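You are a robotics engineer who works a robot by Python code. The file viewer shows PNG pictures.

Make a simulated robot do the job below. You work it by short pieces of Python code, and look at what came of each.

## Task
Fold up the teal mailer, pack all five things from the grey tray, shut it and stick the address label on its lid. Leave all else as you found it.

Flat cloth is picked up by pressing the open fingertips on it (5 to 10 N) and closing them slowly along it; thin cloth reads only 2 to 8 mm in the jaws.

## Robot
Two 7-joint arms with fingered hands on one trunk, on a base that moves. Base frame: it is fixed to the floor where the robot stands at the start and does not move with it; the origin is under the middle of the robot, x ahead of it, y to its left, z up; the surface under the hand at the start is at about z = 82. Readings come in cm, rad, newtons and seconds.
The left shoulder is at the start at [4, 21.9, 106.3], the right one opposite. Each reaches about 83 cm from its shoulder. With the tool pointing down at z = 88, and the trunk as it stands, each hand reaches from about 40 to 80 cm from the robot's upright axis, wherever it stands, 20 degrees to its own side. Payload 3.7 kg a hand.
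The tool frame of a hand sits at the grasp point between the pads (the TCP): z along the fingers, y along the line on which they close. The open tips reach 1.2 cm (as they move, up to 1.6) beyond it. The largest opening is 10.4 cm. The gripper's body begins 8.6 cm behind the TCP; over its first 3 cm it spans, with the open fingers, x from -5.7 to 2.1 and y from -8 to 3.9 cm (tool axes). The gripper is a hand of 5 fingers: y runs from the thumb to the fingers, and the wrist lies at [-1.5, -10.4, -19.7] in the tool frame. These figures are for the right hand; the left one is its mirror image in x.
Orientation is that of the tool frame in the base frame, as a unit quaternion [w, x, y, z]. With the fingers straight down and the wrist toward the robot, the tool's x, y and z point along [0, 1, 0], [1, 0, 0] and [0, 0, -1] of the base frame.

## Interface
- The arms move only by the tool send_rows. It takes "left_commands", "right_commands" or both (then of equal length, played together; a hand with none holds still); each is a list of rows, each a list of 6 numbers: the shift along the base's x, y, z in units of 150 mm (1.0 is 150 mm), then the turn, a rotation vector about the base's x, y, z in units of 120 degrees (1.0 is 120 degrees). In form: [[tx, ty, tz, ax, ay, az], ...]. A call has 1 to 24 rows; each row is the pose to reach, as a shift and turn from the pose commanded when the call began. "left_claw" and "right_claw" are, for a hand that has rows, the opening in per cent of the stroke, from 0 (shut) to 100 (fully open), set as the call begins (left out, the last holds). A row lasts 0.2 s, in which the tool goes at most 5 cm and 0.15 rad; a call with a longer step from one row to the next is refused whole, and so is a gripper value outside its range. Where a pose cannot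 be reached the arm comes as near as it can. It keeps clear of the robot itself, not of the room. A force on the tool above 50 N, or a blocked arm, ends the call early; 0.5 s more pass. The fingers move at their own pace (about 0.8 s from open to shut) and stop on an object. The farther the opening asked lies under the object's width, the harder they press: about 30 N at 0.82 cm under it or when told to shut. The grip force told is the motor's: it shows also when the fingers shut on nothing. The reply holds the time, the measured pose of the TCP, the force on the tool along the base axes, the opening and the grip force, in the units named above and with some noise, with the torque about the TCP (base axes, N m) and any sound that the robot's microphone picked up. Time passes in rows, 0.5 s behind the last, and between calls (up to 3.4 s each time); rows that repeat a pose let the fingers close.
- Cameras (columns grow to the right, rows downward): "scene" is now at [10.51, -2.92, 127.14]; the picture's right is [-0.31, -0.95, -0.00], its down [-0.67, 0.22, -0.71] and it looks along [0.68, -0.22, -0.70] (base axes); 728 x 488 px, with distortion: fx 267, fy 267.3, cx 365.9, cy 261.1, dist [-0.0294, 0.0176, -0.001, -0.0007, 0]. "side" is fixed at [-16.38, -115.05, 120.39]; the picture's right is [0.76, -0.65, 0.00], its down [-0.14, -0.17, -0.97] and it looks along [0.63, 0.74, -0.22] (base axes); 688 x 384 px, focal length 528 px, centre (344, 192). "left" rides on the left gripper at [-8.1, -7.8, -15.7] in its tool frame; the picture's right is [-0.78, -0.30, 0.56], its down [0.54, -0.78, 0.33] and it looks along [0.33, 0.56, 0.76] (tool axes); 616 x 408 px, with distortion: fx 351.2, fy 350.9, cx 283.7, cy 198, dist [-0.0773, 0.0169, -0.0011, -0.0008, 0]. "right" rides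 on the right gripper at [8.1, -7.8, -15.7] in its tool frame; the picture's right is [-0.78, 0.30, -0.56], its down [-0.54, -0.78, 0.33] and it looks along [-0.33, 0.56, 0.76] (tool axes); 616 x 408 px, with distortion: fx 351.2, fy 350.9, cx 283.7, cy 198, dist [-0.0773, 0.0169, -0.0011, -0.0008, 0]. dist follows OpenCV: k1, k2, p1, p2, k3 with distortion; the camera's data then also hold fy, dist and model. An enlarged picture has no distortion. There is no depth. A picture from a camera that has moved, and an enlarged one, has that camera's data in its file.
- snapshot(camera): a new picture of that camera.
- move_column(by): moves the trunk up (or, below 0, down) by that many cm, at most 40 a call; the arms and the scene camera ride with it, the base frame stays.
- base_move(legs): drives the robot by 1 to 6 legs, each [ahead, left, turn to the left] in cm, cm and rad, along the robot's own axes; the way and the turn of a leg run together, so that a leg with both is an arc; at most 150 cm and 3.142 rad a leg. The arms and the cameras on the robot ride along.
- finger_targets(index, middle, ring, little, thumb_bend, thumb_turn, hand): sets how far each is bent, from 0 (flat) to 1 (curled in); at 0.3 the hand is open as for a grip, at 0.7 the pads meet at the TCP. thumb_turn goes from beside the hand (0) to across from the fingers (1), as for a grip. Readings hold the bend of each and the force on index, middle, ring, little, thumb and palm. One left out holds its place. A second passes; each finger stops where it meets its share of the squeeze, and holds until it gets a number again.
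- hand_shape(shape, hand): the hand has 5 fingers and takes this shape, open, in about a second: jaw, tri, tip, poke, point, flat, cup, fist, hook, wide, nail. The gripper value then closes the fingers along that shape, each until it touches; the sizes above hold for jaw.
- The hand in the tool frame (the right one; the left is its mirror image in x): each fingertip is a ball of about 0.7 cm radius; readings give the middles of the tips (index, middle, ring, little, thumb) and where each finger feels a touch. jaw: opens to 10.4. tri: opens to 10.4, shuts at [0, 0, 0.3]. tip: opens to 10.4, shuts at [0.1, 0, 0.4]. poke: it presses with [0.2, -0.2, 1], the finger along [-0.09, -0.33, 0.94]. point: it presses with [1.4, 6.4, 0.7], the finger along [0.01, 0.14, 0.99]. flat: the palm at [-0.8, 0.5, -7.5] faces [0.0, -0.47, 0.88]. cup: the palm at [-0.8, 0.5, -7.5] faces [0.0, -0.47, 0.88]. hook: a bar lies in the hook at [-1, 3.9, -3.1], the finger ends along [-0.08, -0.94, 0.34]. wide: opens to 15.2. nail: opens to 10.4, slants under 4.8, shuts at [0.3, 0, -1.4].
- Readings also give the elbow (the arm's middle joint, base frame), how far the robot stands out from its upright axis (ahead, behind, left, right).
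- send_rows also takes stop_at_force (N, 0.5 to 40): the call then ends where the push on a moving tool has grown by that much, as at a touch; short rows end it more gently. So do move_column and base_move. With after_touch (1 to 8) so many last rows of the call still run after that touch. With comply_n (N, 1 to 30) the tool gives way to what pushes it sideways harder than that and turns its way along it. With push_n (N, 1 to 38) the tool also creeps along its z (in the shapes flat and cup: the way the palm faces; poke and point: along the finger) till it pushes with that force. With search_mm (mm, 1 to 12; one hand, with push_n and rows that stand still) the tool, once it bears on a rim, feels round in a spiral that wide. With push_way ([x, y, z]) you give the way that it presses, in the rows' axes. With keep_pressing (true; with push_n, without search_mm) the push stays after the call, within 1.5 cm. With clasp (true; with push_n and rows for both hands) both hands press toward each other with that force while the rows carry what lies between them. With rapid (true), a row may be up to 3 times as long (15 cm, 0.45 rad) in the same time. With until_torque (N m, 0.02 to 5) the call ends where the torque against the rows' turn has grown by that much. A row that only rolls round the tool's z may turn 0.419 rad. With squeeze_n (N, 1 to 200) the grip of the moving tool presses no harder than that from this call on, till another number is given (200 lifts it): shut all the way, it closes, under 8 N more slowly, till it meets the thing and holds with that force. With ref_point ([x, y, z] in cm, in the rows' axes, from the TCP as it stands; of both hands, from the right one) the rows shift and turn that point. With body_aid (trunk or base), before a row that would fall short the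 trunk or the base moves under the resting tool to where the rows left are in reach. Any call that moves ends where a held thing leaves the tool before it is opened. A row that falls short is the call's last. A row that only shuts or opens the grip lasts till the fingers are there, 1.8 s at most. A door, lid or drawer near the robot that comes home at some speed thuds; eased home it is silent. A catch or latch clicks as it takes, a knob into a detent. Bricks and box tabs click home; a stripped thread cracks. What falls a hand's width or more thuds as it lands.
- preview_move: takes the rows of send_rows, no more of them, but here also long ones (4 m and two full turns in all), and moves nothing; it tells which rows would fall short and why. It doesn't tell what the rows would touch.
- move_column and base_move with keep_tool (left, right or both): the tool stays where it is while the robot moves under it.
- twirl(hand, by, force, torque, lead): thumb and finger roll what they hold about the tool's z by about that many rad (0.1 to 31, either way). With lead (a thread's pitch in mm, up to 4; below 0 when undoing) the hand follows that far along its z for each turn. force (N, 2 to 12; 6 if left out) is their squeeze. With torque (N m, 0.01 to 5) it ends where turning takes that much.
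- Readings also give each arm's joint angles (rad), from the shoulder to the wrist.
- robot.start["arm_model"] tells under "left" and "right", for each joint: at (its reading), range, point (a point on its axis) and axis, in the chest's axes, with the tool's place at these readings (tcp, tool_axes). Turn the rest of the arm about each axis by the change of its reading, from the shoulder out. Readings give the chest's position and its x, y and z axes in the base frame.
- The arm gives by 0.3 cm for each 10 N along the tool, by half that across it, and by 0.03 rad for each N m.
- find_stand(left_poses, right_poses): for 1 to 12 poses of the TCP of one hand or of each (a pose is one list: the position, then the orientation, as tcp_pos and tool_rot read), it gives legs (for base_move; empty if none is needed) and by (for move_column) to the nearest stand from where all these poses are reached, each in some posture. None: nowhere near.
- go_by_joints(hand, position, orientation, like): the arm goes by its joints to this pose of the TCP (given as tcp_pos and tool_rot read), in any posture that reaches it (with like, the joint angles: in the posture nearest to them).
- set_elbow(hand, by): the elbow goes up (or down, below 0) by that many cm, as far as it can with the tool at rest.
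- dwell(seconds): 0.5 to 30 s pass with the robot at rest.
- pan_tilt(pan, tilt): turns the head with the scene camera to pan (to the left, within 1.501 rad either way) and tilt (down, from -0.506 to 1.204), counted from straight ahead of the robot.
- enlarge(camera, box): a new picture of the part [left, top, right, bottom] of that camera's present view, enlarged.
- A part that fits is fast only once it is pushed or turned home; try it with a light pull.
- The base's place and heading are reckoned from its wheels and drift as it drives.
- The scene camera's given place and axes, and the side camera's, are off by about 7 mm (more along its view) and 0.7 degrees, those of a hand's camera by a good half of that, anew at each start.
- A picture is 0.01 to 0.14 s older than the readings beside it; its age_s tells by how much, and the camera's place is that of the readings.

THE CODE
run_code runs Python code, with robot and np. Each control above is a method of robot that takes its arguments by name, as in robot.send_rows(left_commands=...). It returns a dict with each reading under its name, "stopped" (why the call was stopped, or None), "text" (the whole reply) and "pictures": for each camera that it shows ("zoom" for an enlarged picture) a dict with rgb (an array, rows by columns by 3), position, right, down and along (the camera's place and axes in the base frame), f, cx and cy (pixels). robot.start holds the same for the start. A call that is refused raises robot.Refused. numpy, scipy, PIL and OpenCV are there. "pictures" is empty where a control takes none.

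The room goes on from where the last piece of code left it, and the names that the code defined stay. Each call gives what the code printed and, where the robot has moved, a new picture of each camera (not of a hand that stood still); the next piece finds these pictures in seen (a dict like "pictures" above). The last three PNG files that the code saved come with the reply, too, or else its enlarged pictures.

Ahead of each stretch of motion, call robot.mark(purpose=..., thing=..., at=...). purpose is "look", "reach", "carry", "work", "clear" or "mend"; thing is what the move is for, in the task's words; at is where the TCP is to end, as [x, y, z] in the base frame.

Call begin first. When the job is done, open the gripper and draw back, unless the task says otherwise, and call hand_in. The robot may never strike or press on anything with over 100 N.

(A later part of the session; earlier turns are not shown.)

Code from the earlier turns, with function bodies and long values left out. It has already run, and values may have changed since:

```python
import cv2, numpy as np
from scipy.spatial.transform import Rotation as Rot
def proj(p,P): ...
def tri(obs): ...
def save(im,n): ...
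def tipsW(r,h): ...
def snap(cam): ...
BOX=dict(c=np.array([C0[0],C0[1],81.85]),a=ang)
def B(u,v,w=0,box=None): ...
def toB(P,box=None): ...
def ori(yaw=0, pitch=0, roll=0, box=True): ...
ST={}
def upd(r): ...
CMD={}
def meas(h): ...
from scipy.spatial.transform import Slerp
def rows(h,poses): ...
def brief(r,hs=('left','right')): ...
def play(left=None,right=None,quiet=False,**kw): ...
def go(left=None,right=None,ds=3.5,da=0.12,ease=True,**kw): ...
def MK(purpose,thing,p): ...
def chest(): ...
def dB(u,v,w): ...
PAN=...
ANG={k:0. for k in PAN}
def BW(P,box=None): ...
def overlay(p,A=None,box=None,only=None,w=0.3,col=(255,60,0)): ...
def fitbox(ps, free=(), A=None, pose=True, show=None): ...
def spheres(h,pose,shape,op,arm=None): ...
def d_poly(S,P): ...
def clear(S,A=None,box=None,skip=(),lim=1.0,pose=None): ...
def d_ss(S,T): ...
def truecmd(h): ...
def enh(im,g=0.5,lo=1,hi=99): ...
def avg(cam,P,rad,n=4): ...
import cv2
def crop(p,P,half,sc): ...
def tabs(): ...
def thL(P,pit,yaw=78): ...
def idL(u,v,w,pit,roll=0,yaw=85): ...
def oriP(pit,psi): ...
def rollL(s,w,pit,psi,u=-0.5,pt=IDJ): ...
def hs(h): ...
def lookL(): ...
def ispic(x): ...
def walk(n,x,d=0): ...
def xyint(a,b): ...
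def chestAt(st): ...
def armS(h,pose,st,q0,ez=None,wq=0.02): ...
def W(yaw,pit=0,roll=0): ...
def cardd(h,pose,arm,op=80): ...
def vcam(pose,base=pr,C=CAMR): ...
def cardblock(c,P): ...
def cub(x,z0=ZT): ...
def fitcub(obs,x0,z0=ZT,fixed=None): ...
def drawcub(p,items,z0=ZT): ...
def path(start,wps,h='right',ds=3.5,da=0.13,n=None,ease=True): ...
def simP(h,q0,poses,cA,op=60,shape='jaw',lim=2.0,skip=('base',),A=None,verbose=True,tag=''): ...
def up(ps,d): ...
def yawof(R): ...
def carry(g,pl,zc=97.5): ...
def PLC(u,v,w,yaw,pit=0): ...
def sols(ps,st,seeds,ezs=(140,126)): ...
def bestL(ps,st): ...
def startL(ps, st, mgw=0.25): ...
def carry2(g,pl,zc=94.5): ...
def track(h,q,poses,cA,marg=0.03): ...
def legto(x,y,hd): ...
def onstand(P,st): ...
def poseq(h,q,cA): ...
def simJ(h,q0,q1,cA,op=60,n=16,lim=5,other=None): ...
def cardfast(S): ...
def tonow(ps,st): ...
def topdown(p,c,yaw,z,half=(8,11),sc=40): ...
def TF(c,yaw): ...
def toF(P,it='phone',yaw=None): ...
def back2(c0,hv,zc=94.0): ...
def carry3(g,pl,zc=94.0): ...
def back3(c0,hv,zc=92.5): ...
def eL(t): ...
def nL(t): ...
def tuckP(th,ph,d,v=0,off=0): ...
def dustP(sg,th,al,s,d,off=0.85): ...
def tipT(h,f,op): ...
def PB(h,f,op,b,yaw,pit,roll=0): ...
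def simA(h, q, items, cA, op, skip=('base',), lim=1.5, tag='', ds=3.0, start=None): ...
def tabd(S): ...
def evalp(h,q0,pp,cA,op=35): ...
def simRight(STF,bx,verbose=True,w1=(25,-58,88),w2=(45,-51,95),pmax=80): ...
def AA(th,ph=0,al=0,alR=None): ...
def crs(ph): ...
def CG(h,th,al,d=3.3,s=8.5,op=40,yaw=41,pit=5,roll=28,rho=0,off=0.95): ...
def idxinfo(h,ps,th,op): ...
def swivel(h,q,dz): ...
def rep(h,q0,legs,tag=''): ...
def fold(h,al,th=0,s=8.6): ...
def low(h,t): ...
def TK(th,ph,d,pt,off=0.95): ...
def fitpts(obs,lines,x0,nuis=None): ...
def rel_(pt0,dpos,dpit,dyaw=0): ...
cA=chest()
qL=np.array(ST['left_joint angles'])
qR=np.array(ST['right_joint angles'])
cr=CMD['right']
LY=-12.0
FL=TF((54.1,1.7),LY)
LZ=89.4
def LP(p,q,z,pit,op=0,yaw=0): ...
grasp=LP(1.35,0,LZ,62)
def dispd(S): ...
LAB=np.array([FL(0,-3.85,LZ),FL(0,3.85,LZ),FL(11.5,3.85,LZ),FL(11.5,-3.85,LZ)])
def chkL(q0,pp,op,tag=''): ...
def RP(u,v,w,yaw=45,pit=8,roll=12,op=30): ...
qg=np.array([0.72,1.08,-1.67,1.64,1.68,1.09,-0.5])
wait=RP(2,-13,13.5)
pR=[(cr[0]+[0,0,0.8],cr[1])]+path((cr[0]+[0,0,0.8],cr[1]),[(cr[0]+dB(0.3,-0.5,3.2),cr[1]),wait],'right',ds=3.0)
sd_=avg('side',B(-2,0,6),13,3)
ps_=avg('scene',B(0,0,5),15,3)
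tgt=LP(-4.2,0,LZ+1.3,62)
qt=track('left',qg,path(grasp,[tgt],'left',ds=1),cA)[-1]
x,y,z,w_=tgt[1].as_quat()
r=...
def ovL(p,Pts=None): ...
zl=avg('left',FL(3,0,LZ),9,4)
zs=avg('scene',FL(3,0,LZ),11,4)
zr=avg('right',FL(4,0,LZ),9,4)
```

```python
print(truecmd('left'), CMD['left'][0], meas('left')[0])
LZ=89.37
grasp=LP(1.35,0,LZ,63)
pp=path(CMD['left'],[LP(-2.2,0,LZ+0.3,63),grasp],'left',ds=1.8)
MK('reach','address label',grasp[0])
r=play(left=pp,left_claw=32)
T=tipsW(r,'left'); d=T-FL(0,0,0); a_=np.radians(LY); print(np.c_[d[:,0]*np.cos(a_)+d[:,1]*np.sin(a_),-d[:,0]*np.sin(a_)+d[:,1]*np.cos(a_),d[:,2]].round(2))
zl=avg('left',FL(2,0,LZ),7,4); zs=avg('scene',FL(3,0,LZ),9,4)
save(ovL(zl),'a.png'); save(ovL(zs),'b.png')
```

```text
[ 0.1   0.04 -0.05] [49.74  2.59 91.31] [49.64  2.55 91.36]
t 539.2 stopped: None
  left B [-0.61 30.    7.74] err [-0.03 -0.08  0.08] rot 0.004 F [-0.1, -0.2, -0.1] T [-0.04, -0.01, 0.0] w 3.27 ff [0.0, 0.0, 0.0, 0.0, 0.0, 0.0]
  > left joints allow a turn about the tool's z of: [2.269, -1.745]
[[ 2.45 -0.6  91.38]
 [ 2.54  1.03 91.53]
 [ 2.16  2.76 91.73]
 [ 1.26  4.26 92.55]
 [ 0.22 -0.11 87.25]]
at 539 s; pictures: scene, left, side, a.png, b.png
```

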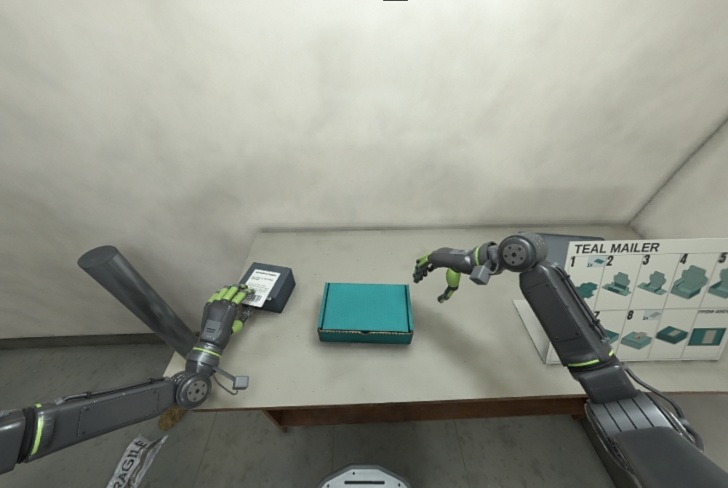

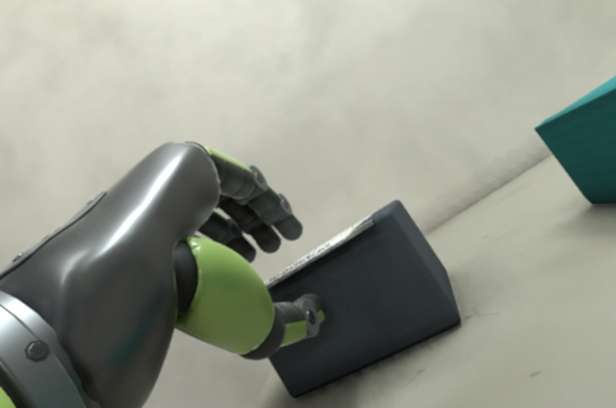

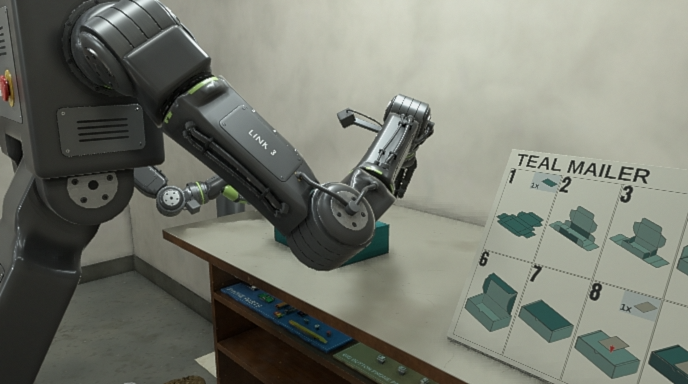

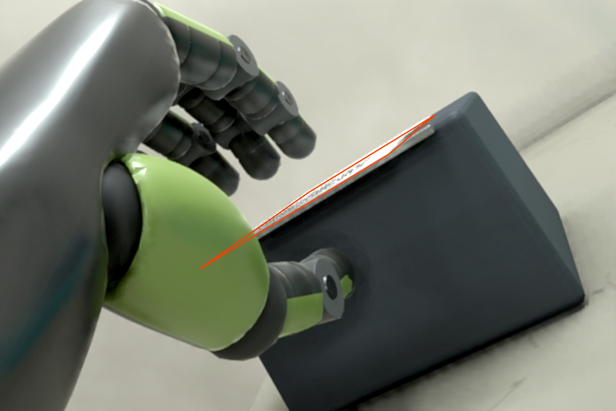

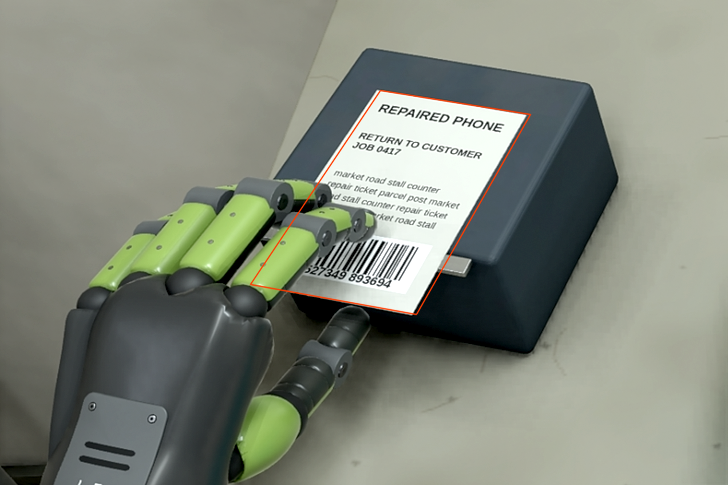

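```python
MK('reach','address label',grasp[0])
r=play(left=[grasp],left_claw=0,squeeze_n=10); print(r['left_gripper_force'],r['text'][-300:])
zl=avg('left',FL(3,0,LZ),8,3); zs=avg('scene',FL(4,0,LZ),10,3)
save(ovL(zl),'a.png'); save(ovL(zs),'b.png')
```

```text
t 540.9 stopped: None
  left B [-0.57 29.94  7.78] err [ 0.02 -0.13  0.12] rot 0.004 F [-1.9, 0.7, 2.6] T [0.03, -0.07, -0.02] w 0.0 ff [3.5, 1.1, 2.3, 0.1, 1.8, 0.0]
  > left_mean force: [-0.5, 0.08, 0.66]
  > left_touch: [[-0.61, 0.42, 0.68], [1.09, 0.23, 0.66], [2.75, 0.11, 0.33], -, [-0.17, -0.4, -0.8]]
  > right_mean force: [0.09, 0.07, 0.0]
  > left joints allow a turn about the tool's z of: [2.269, -1.745]
9.8 z of: [2.269, -1.745]
trunk travel left (down, up): [-47.4, -0.3]
robot x, y, heading: [4.34, -27.9, -0.004]
stands out: [58.3, 28.6, 55.6, 46.1]
chest position: [4.07, -27.65, 123.68]
chest axes: [[1.0, -0.0058, -0.0016], [0.0058, 1.0, -0.0005], [0.0016, 0.0005, 1.0]]
head pan, tilt: [0.002, 0.801]
at 541 s; pictures: scene, left, side, a.png, b.png
```

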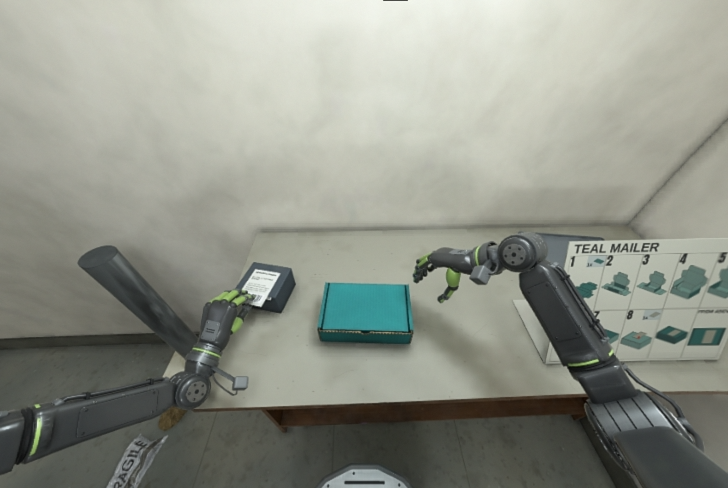

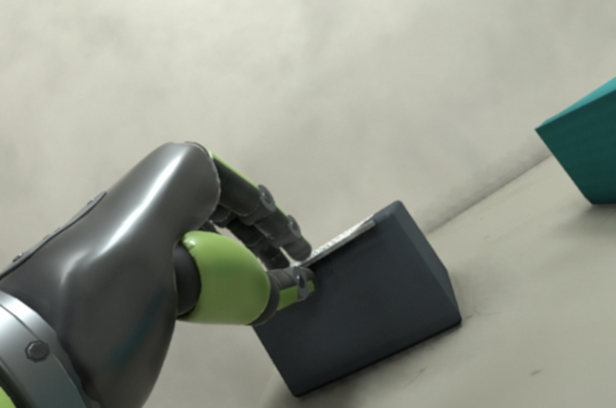

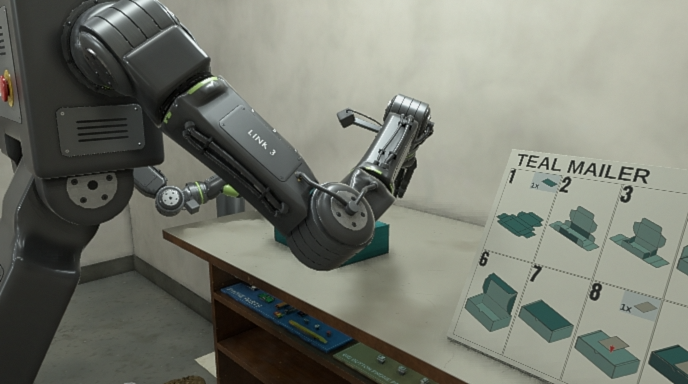

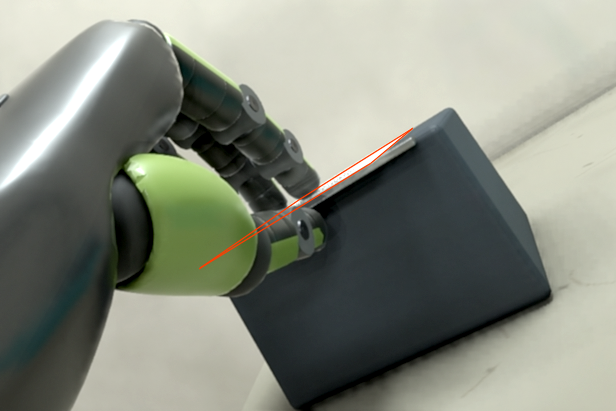

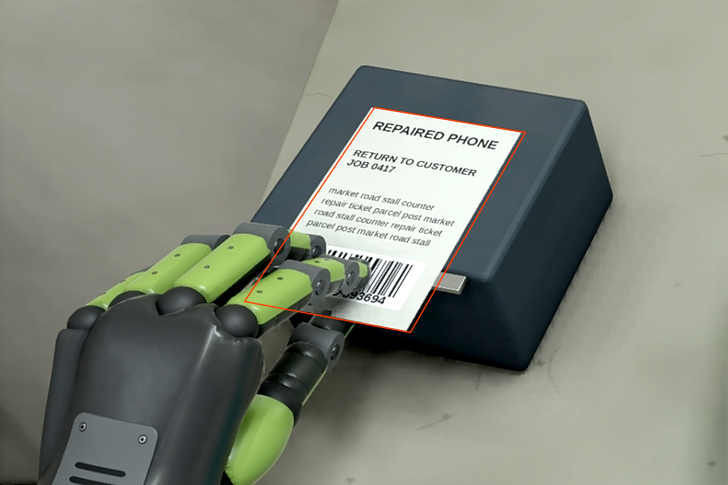

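```python
def peel(h): return LP(1.35+10.1-np.sqrt(10.1**2-h**2),0,LZ+h,63)
MK('work','address label',peel(3)[0])
r=play(left=[peel(h) for h in (0.5,1.1,1.8,2.5,3.0)],stop_at_force=12); print(r['left_gripper_force'])
zl=avg('left',FL(5,0,LZ+1),9,3); zs=avg('scene',FL(4,0,LZ),10,3)
save(ovL(zl),'a.png'); save(ovL(zs),'b.png')
```

```text
t 542.8 stopped: None
  left B [-0.18 30.04 10.63] err [-0.05  0.04 -0.03] rot 0.004 F [-0.5, -0.3, 0.1] T [0.02, 0.04, 0.02] w 0.0 ff [5.3, 2.6, 0.0, 0.0, 8.0, 0.0]
  > left_touch: [[-0.55, 0.22, 0.45], [1.03, 0.27, 0.25], -, -, [-0.01, 0.26, 0.28]]
  > left joints allow a turn about the tool's z of: [2.269, -1.745]
10.2
at 543 s; pictures: scene, left, side, a.png, b.png
```

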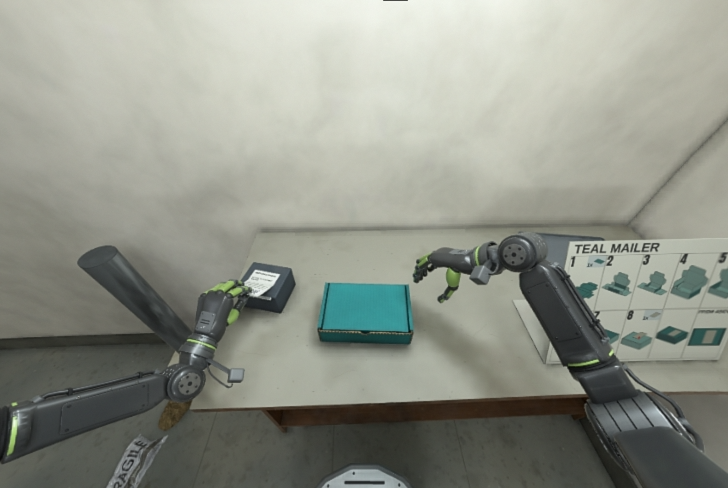

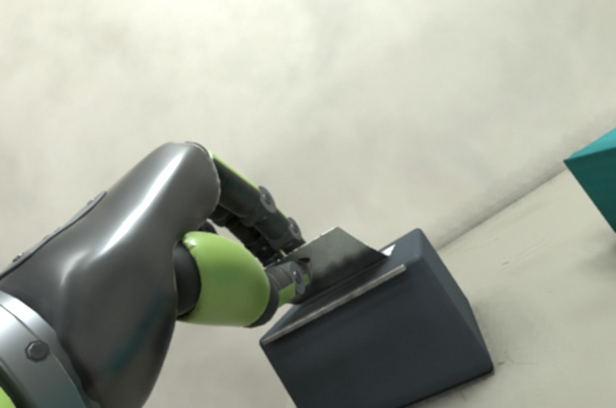

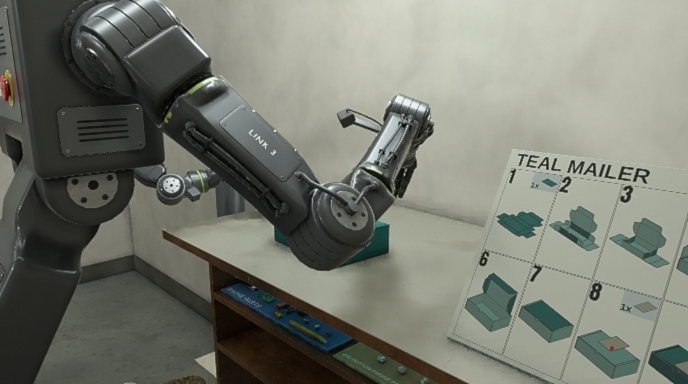

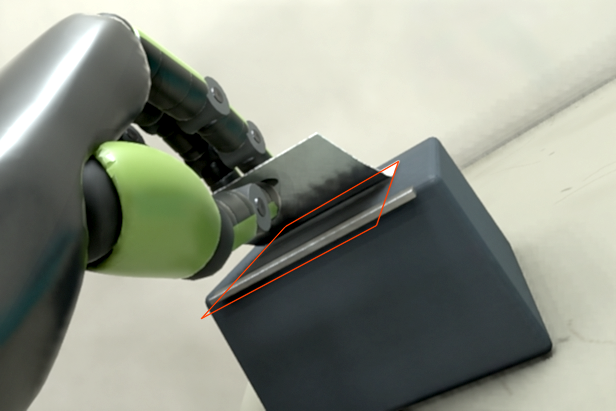

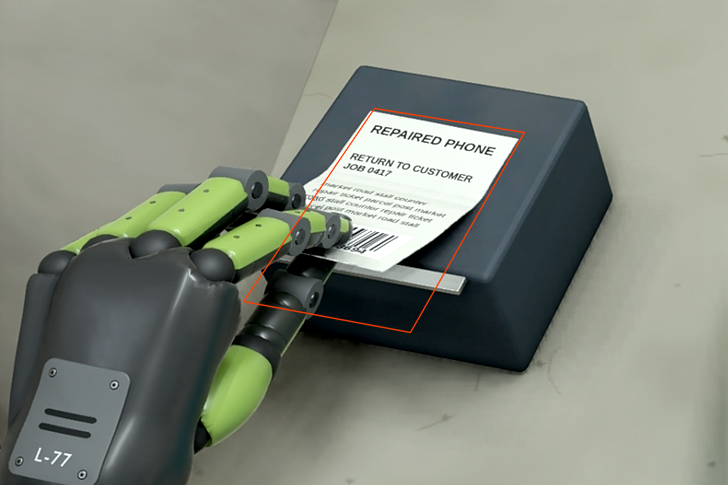

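```python
cA=chest(); qL=np.array(ST['left_joint angles'])
w=[LP(2.6,0,LZ+6.5,65),LP(3.0,-0.8,LZ+10.5,69)]
pp=path(CMD['left'],w,'left',ds=2.2); chkL(qL,pp,0)
MK('carry','address label',B(-4.2,-2,8.6))
r=play(left=pp); print(r['left_gripper_force'])
c_=CMD['left'][0]+[3,0,-4]
zl=avg('left',c_,10,3); zs=avg('scene',c_,11,3); zd=avg('side',c_,12,3)
save(enh(zl['rgb'],0.8),'a.png'); save(enh(zs['rgb'],0.8),'b.png'); save(enh(zd['rgb'],0.8),'c.png')
```

```text
table 6.2 disp 3.0 label 2.6 mg 0.65 q6 1.01 err 0.0 dq 0.04 [ 0.73  1.19 -1.49  1.86  1.72  1.02 -0.61] [ 17.  23. 114.]
t 544.2 stopped: None
  left B [ 0.93 29.15 18.2 ] err [0.03 0.13 0.07] rot 0.005 F [-0.7, -0.7, 1.1] T [-0.01, -0.01, 0.0] w 0.0 ff [5.2, 2.4, 0.0, 0.1, 8.0, 0.0]
  > left_touch: [[-0.63, 0.21, 0.41], [1.13, 0.23, 0.25], -, -, [-0.04, 0.1, 0.32]]
  > left joints allow a turn about the tool's z of: [4.363, -2.443]
9.8
at 544 s; pictures: scene, left, side, a.png, b.png, c.png
```

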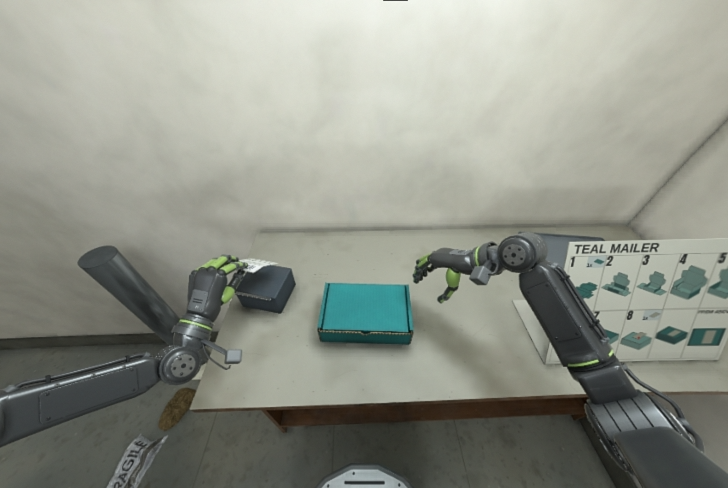

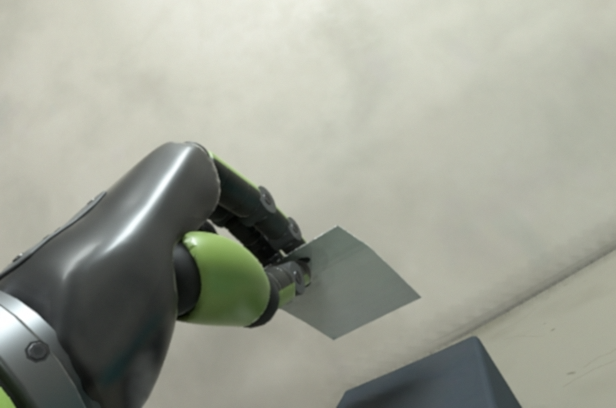

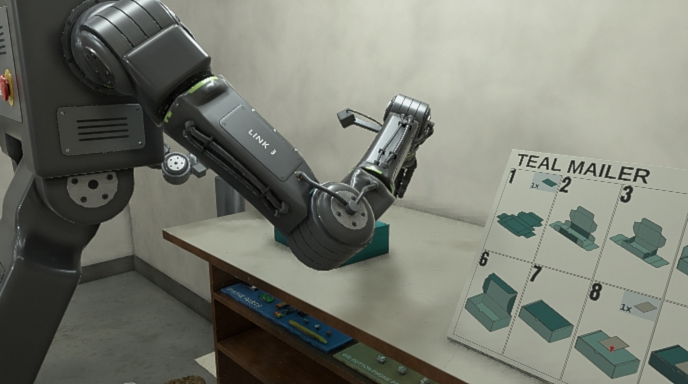

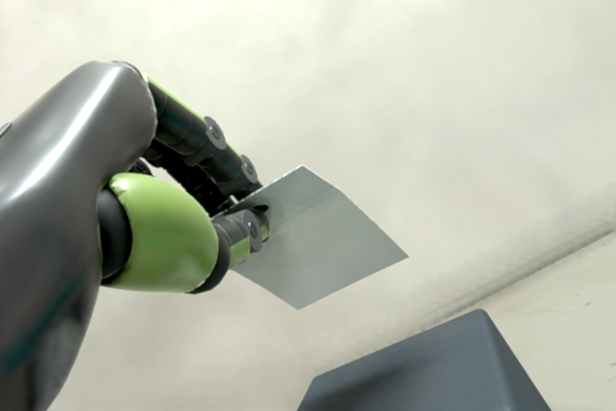

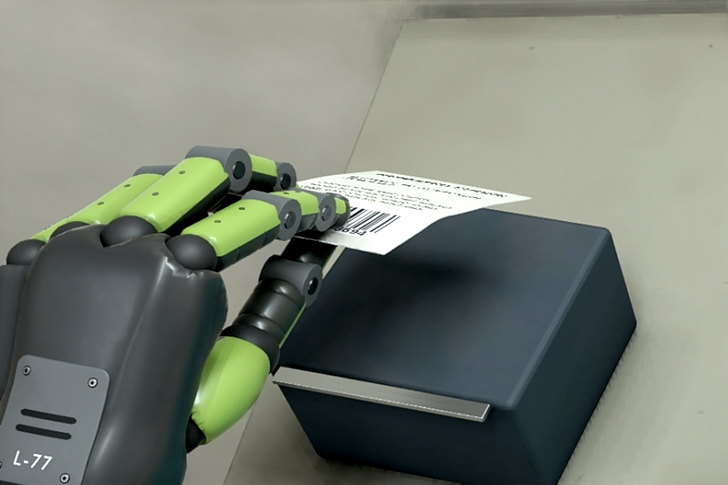

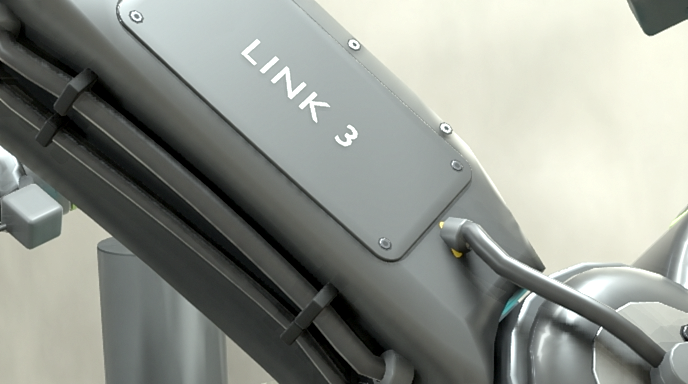

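```python
C={'nr':tri([(zl,(302,166)),(zs,(384,254))]),'fr':tri([(zl,(409,257)),(zs,(531,198))]),'fl':tri([(zl,(299,309)),(zs,(376,170))])}
pm,Rm_=meas('left')
for k,v in C.items(): print(k,v,'tool',Rm_.inv().apply(v[0]-pm).round(2),'rel',(Rot.from_euler('z',np.radians(-LY)).apply(v[0]-pm)).round(2))
print(np.linalg.norm(C['fr'][0]-C['fl'][0]),np.linalg.norm(C['fr'][0]-C['nr'][0]))
ps_=avg('scene',B(0,0,5),15,3); pr_=snap('right')
AC=AA(92,90,88)
b,a=fitbox([ps_,pr_],free=(),A=AC); save(overlay(ps_,a,b),'a.png'); save(overlay(pr_,a,b),'b.png')
```

```text
nr (array([ 54.96,  -2.88, 100.51]), [0.06, 0.06]) tool [-3.63  0.1  -1.03] rel [-0.93 -3.63  0.46]
fr (array([63.99, -4.9 , 94.14]), [0.04, 0.04]) tool [-3.72 -2.59  9.87] rel [ 8.31 -3.73 -5.91]
fl (array([65.67,  2.41, 94.25]), [0.11, 0.11]) tool [ 3.78 -2.43  9.95] rel [ 8.44  3.77 -5.8 ]
7.503098729723193 11.228852705594855
shift [-0.05  0.31  0.  ] yaw -2.38 {} cost 8771 7331
at 544 s; pictures: a.png, b.png
```

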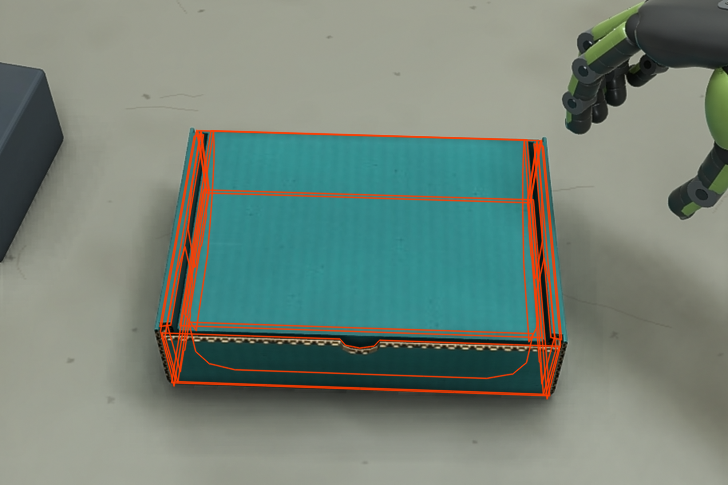

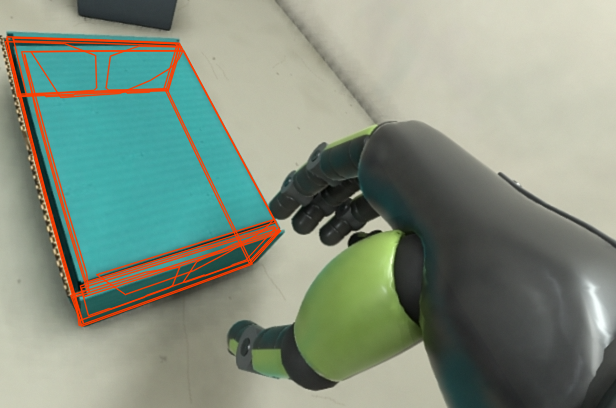

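```python
BOX.update(b); ANG.update(AC); VL=-1.2; UF=6.0
def LB(h,pit,dx=0):  # pinch at height h over the lid's far part, far edge kept at UF
    return (B(UF-np.sqrt(10.22**2-min(h,5.85)**2)+dx,VL,6.6+h),ori(0,pit))
hov=LB(7.6,69)
cl=CMD['left']; cr=CMD['right']; qL=np.array(ST['left_joint angles']); qR=np.array(ST['right_joint angles'])
w=[(B(-0.5,16,18),Slerp([0,1],Rot.concatenate([cl[1],hov[1]]))(0.45)),(B(-2.2,2,16),hov[1]),hov]
pL=path(cl,w,'left',ds=3.2); n=len(pL); q=chkL(qL,pL,0,'carry')
lay=[LB(5.85,69),LB(4.5,66),LB(3.2,62),LB(2.3,59),LB(1.9,58)]
q2=chkL(q,lay,0,'lay'); print(clear(spheres('left',lay[-1],'jaw',0,poseq('left',q2,cA)[1]),AC,None,('base',),2,lay[-1]))
def RP(u,v,w,yaw=35,pit=-8,roll=0,op=15): return PB('right','i',op,(u,v,w),yaw,pit,roll)
near=RP(5.0,-9,12); pin=RP(4.2,VL+0.7,7.5)
pR=path(cr,[near],'right',n=n); qr=rep('right',qR,[('near',[near])]); qr2=rep('right',qr,[('pin',[RP(4.4,-2,10),pin])])
print([round(d_ss(spheres('left',a_,'jaw',0,poseq('left',ql,cA)[1]),spheres('right',b_,'jaw',15,poseq('right',q_,cA)[1])),1) for a_,ql,b_,q_ in [(hov,q,near,qr),(lay[-1],q2,near,qr),(lay[-1],q2,pin,qr2)]])
t=robot.preview_move(left_commands=rows('left',pL),right_commands=rows('right',pR))['text']; print(n,t[:100])
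if 'every row is in reach' in t:
    MK('carry','address label',lay[-1][0])
    r=play(left=pL,right=pR,right_claw=15)
    c_=B(2,VL,10)
    zl=avg('left',c_,9,3); zs=avg('scene',c_,12,3); zr=avg('right',c_,10,3)
    TG=BW(np.array([[UF,VL+3.75,6.6],[UF,VL-3.75,6.6],[UF-11.35,VL-3.75,6.2],[UF-11.35,VL+3.75,6.2]]),None)
    save(ovL(zl,TG),'a.png'); save(ovL(zs,TG),'b.png'); save(ovL(zr,TG),'c.png')
```

```text
carry table 7.0 disp 9.0 label 9.0 mg 0.51 q6 1.05 err 0.0 dq 0.13 [ 0.6   0.3  -1.54  1.71  1.88  1.46 -1.43] [26.  2. 98.]
lay table 5.3 disp 20.5 label 22.5 mg 0.55 q6 1.43 err 0.0 dq 0.06 [ 0.53  0.3  -1.53  1.71  2.01  1.43 -1.44] [24.  2. 97.]
{'front': (1.5, (0.0, -1.0, -2.0)), 'lid': (0.7, (-0.0, -1.0, 0.0)), 'tuck': (1.5, (-0.0, -1.0, -1.0)), 'card': 35.2, 'table': 7.0}
 | near mg0.50(j6) dq0.11 q6 1.3 ez104 e0.0
 | pin mg0.50(j6) dq0.05 q6 1.4 ez102 e0.0
[8.4, 9.7, 4.0]
11 every row is in reach
left fingertips at the last pose, as now bent (base frame): [[52.5, -30.0, 96.
t 547.4 stopped: None
  left B [-2.37 -1.27 14.14] err [ 0.01 -0.07 -0.06] rot 0.003 F [0.1, 0.2, 0.5] T [0.03, 0.04, 0.0] w 0.0 ff [5.1, 2.4, 0.0, 0.0, 7.4, 0.0]
  right B [  4.24 -10.23  12.63] err [0.06 0.08 0.08] rot 0.015 F [-1.1, 0.1, -0.6] T [0.01, 0.03, 0.02] w 1.5 ff [0.1, 0.1, 0.0, 0.0, 0.1, 0.0]
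  > left_touch: [[-0.62, 0.12, 0.42], [1.16, 0.2, 0.35], -, -, [-0.05, 0.07, 0.36]]
  > left joints allow a turn about the tool's z of: [1.745, -1.396]
  > right joints allow a turn about the tool's z of: [1.222, -1.571]
at 547 s; pictures: scene, right, left, side, a.png, b.png, c.png
```

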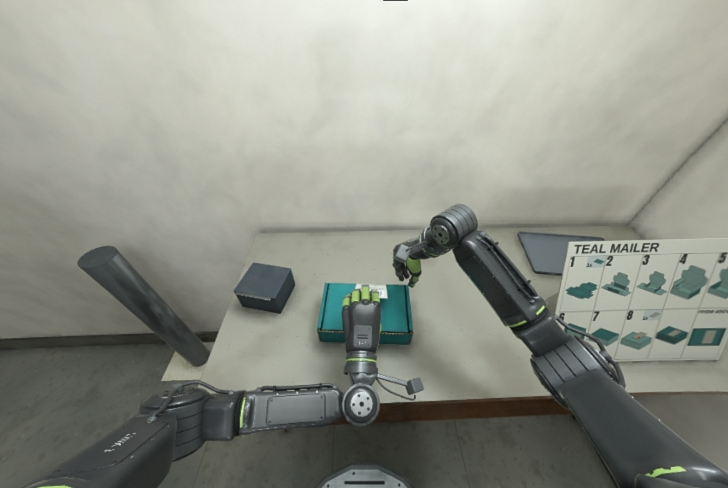

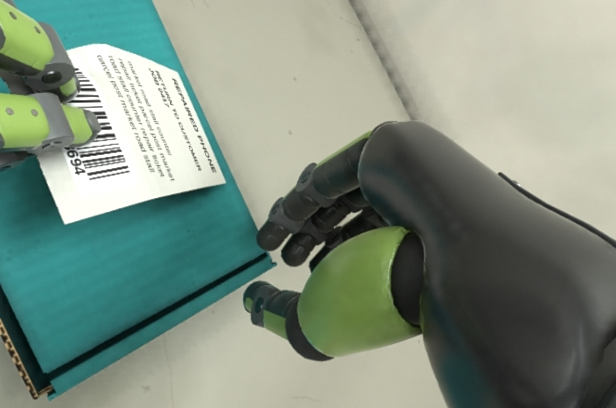

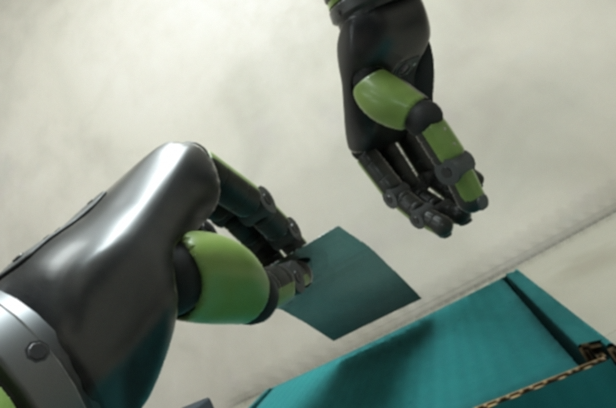

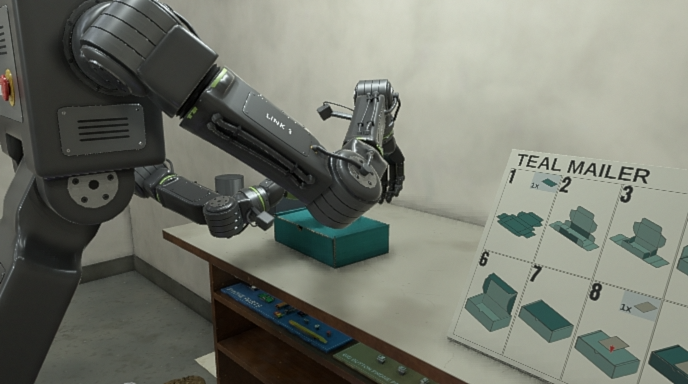

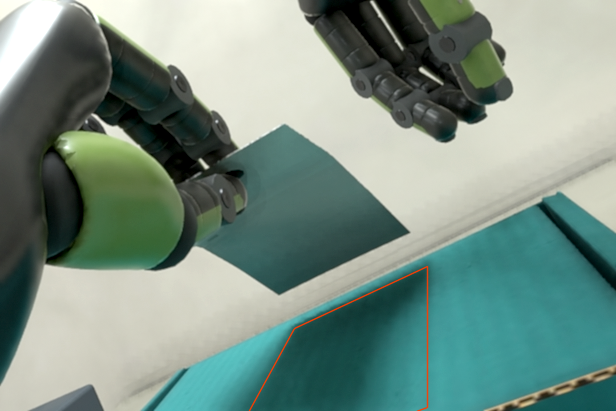

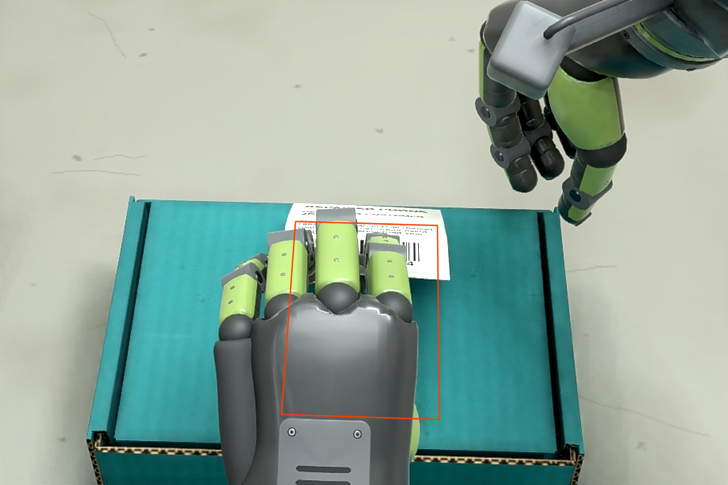

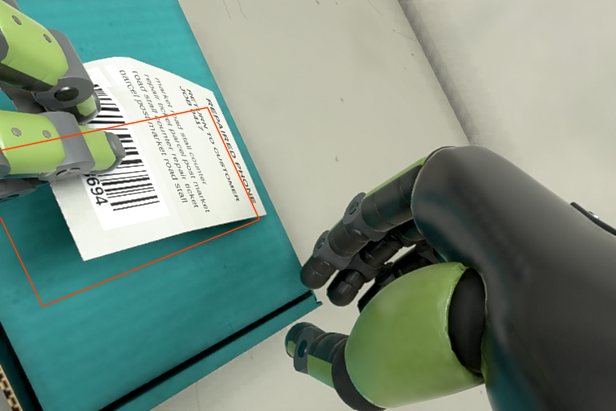

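```python
lay=[LB(6.6,69),LB(5.85,69),LB(5.1,67.5,-0.03),LB(4.2,65,-0.05),LB(3.2,62,-0.05),LB(2.4,59.5),LB(1.95,58)]
MK('carry','address label',lay[-1][0])
r=play(left=lay)
c_=B(1,VL,7)
zl=avg('left',c_,9,3); zs=avg('scene',c_,12,3); zr=avg('right',c_,10,3)
save(ovL(zl,TG),'a.png'); save(ovL(zs,TG),'b.png'); save(ovL(zr,TG),'c.png')
```

```text
t 549.2 stopped: None
  left B [-4.03 -1.11  8.62] err [0.   0.09 0.07] rot 0.003 F [0.5, -0.9, 0.8] T [0.02, -0.02, -0.03] w 0.0 ff [5.1, 2.4, 0.5, 0.0, 7.5, 0.0]
  > left_touch: [[-0.59, 0.22, 0.37], [1.2, 0.14, 0.23], [2.49, -0.26, -0.1], -, [-0.01, 0.12, 0.32]]
  > left joints allow a turn about the tool's z of: [1.571, -1.222]
at 549 s; pictures: scene, left, side, a.png, b.png, c.png
```

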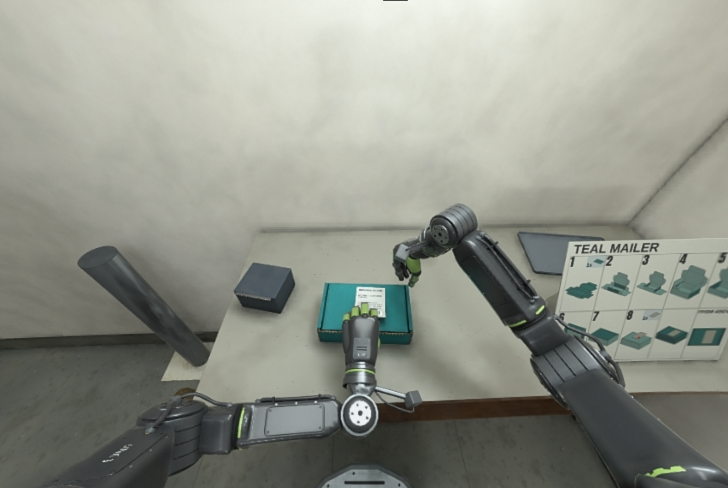

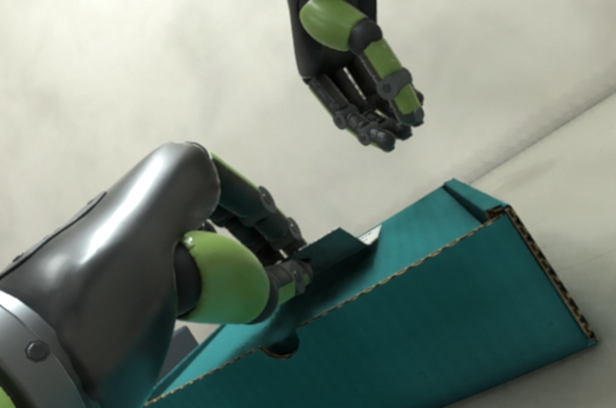

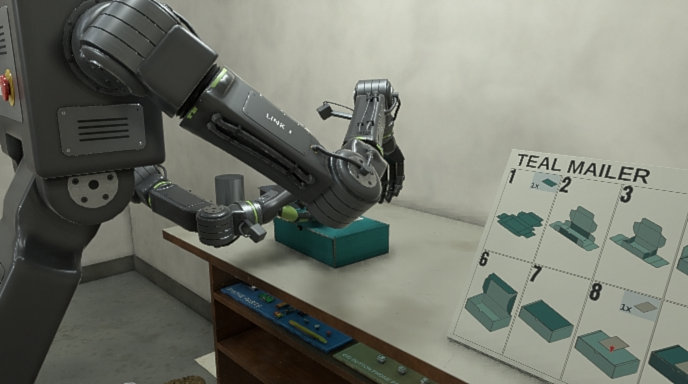

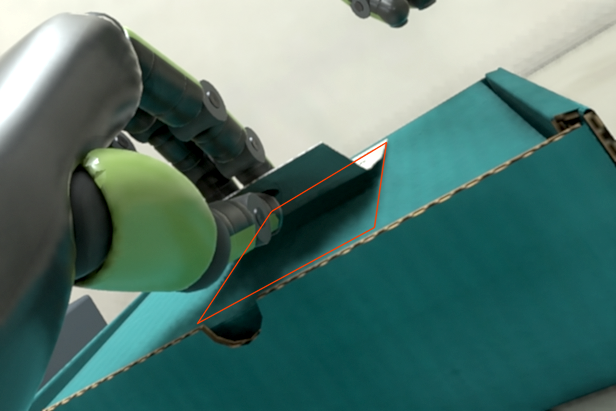

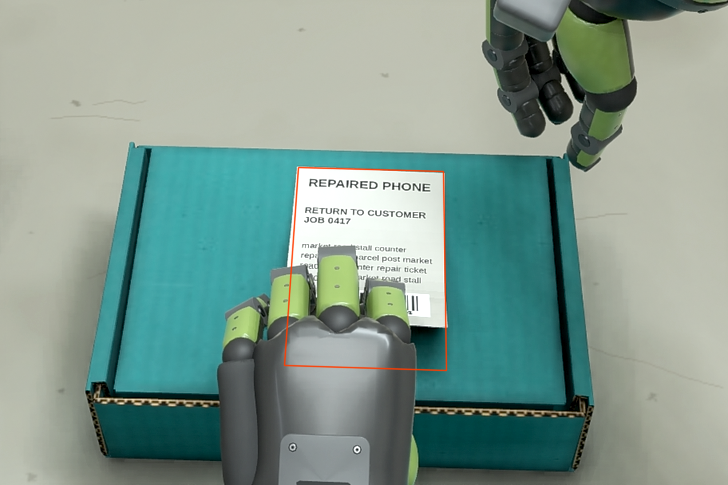

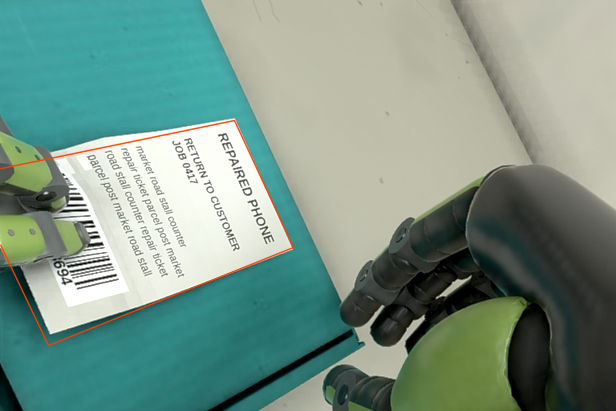

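```python
pin=lambda w: RP(4.0,VL+0.6,w)
MK('work','address label',pin(7.2)[0])
r=go(right=[RP(4.2,VL-1.5,10.2),pin(8.3)],ds=2.6)
r=play(right=[pin(7.8),pin(7.3),pin(6.9),pin(6.5)],stop_at_force=7)
print(toB(tipsW(ST,'right')).round(2))
zs=avg('scene',B(1,VL,7),12,3); zl=avg('left',B(1,VL,7),9,3); save(ovL(zs,TG),'b.png'); save(ovL(zl,TG),'a.png')
```

```text
t 550.7 stopped: None
  right B [ 3.14 -1.77  8.81] err [-0.04  0.14 -0.04] rot 0.016 F [-1.2, -0.2, 0.4] T [-0.01, -0.02, -0.02] w 1.5 ff [0.0, 0.1, 0.1, 0.0, 0.0, 0.1]
  > left_touch: [[-0.65, 0.23, 0.45], [1.18, 0.15, 0.35], [2.48, -0.29, -0.12], -, [-0.01, 0.12, 0.33]]
  > right joints allow a turn about the tool's z of: [1.571, -1.396]
t 552.1 stopped: stopped in row 4 (right hand): the force on the tool changed by as much as was asked; the commanded pose now lies on the row's line, as far along as the tool got
  right B [ 3.23 -1.84  8.14] err [0.05 0.06 1.09] rot 0.014 F [0.7, -0.4, 0.4] T [0.03, -0.02, -0.03] w 1.48 ff [0.7, 0.0, 0.0, 0.0, 0.0, 0.1]
  > left_touch: [[-0.49, 0.04, 0.45], [1.1, 0.1, 0.32], [2.5, -0.34, -0.09], -, [-0.05, 0.07, 0.31]]
  > right_touch: [[0.94, 1.56, 1.18], -, -, -, -]
  > right joints allow a turn about the tool's z of: [1.571, -1.396]
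  > stopped in row 4 (right hand): the force on the tool changed by as much as was asked; the commanded pose now lies on the row's line, as far along as the tool got
[[ 4.01 -0.51  7.56]
 [ 5.01 -1.9   7.51]
 [ 5.94 -3.29  7.93]
 [ 7.28 -4.17  9.  ]
 [ 1.89 -2.77  8.12]]
at 552 s; pictures: scene, right, side, b.png, a.png
```

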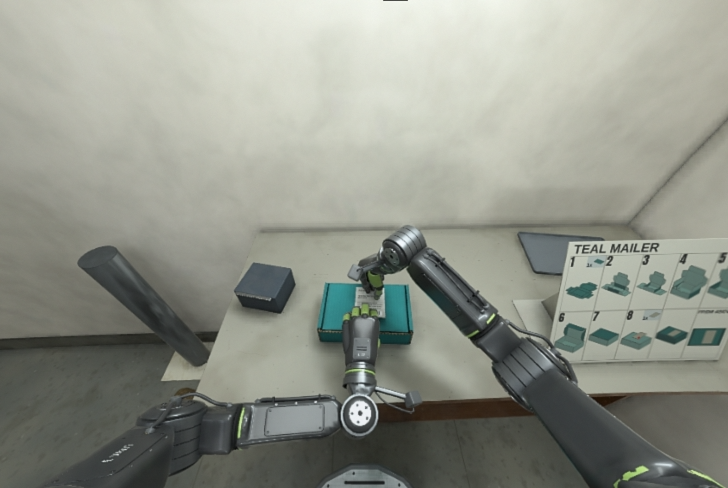

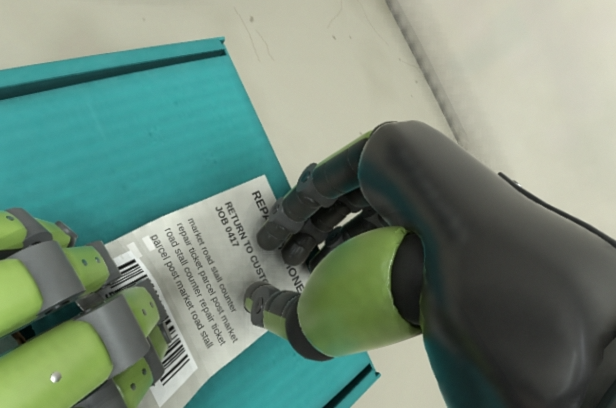

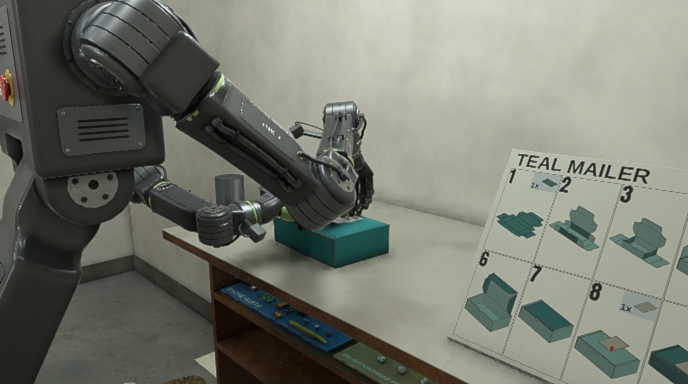

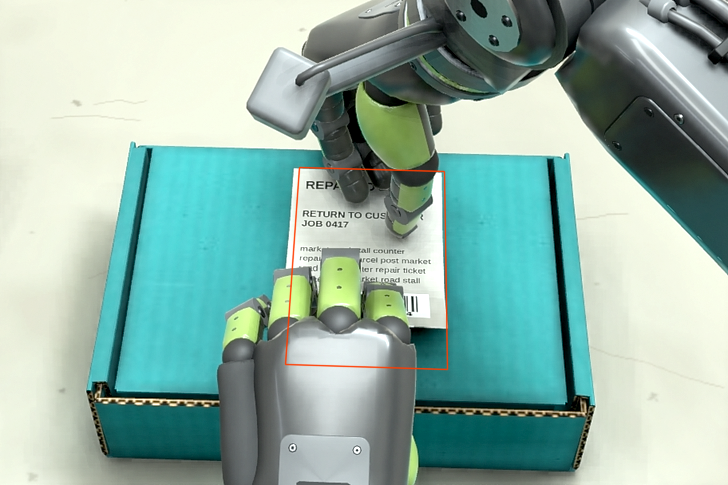

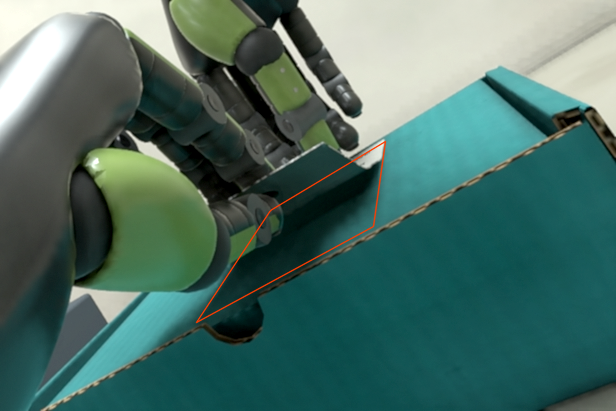

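```python
truecmd('right'); cr=CMD['right']; cl=CMD['left']; qL=np.array(ST['left_joint angles'])
hold=(meas('right')[0]+[0,0,-0.5],cr[1])
out=(B(-13,9,15),ori(-8,52))
pL=[cl,(cl[0]+dB(-0.3,0,0.15),cl[1]),(cl[0]+dB(-1.4,0,0.3),cl[1]),(cl[0]+dB(-3.2,0,0.5),cl[1])]
pL+=path(pL[-1],[(cl[0]+dB(-5.8,2,2.2),ori(-2,56)),out],'left',ds=3.2,ease=True)
chkL(qL,pL,15,'out')
MK('clear','address label',out[0])
r=play(left=pL,right=[hold]*len(pL),left_claw=15)
zs=avg('scene',B(1,VL,7),12,3); zl=avg('left',B(0,VL,6.5),8,3); zr=avg('right',B(-1,VL,7),8,3); save(ovL(zs,TG),'b.png'); save(ovL(zl,TG),'a.png'); save(ovL(zr,TG),'c.png')
```

```text
out table 6.3 disp 18.5 label 18.5 mg 0.16 q6 1.41 err 0.0 dq 0.13 [ 0.53  0.81 -1.61  2.36  2.08  1.41 -1.54] [ 20.  16. 103.]
t 554.6 stopped: None
  left B [-13.14   9.21  15.33] err [-0.14  0.21  0.33] rot 0.008 F [0.9, 1.1, -0.2] T [0.03, -0.01, -0.03] w 1.31 ff [0.0, 0.1, 0.1, 0.1, 0.7, 0.0]
  right B [ 3.25 -1.79  7.94] err [0.02 0.05 0.3 ] rot 0.003 F [-3.3, -2.4, 8.9] T [0.07, -0.01, 0.04] w 1.36 ff [8.8, 0.0, 0.1, 0.0, 0.1, 0.0]
  > left_touch: [-, -, -, -, [-0.01, -0.79, 0.19]]
  > right_touch: [[0.7, 1.19, 1.15], -, -, -, -]
  > left joints allow a turn about the tool's z of: [1.396, -2.094]
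  > right joints allow a turn about the tool's z of: [1.571, -1.396]
at 555 s; pictures: scene, left, side, b.png, a.png, c.png
```

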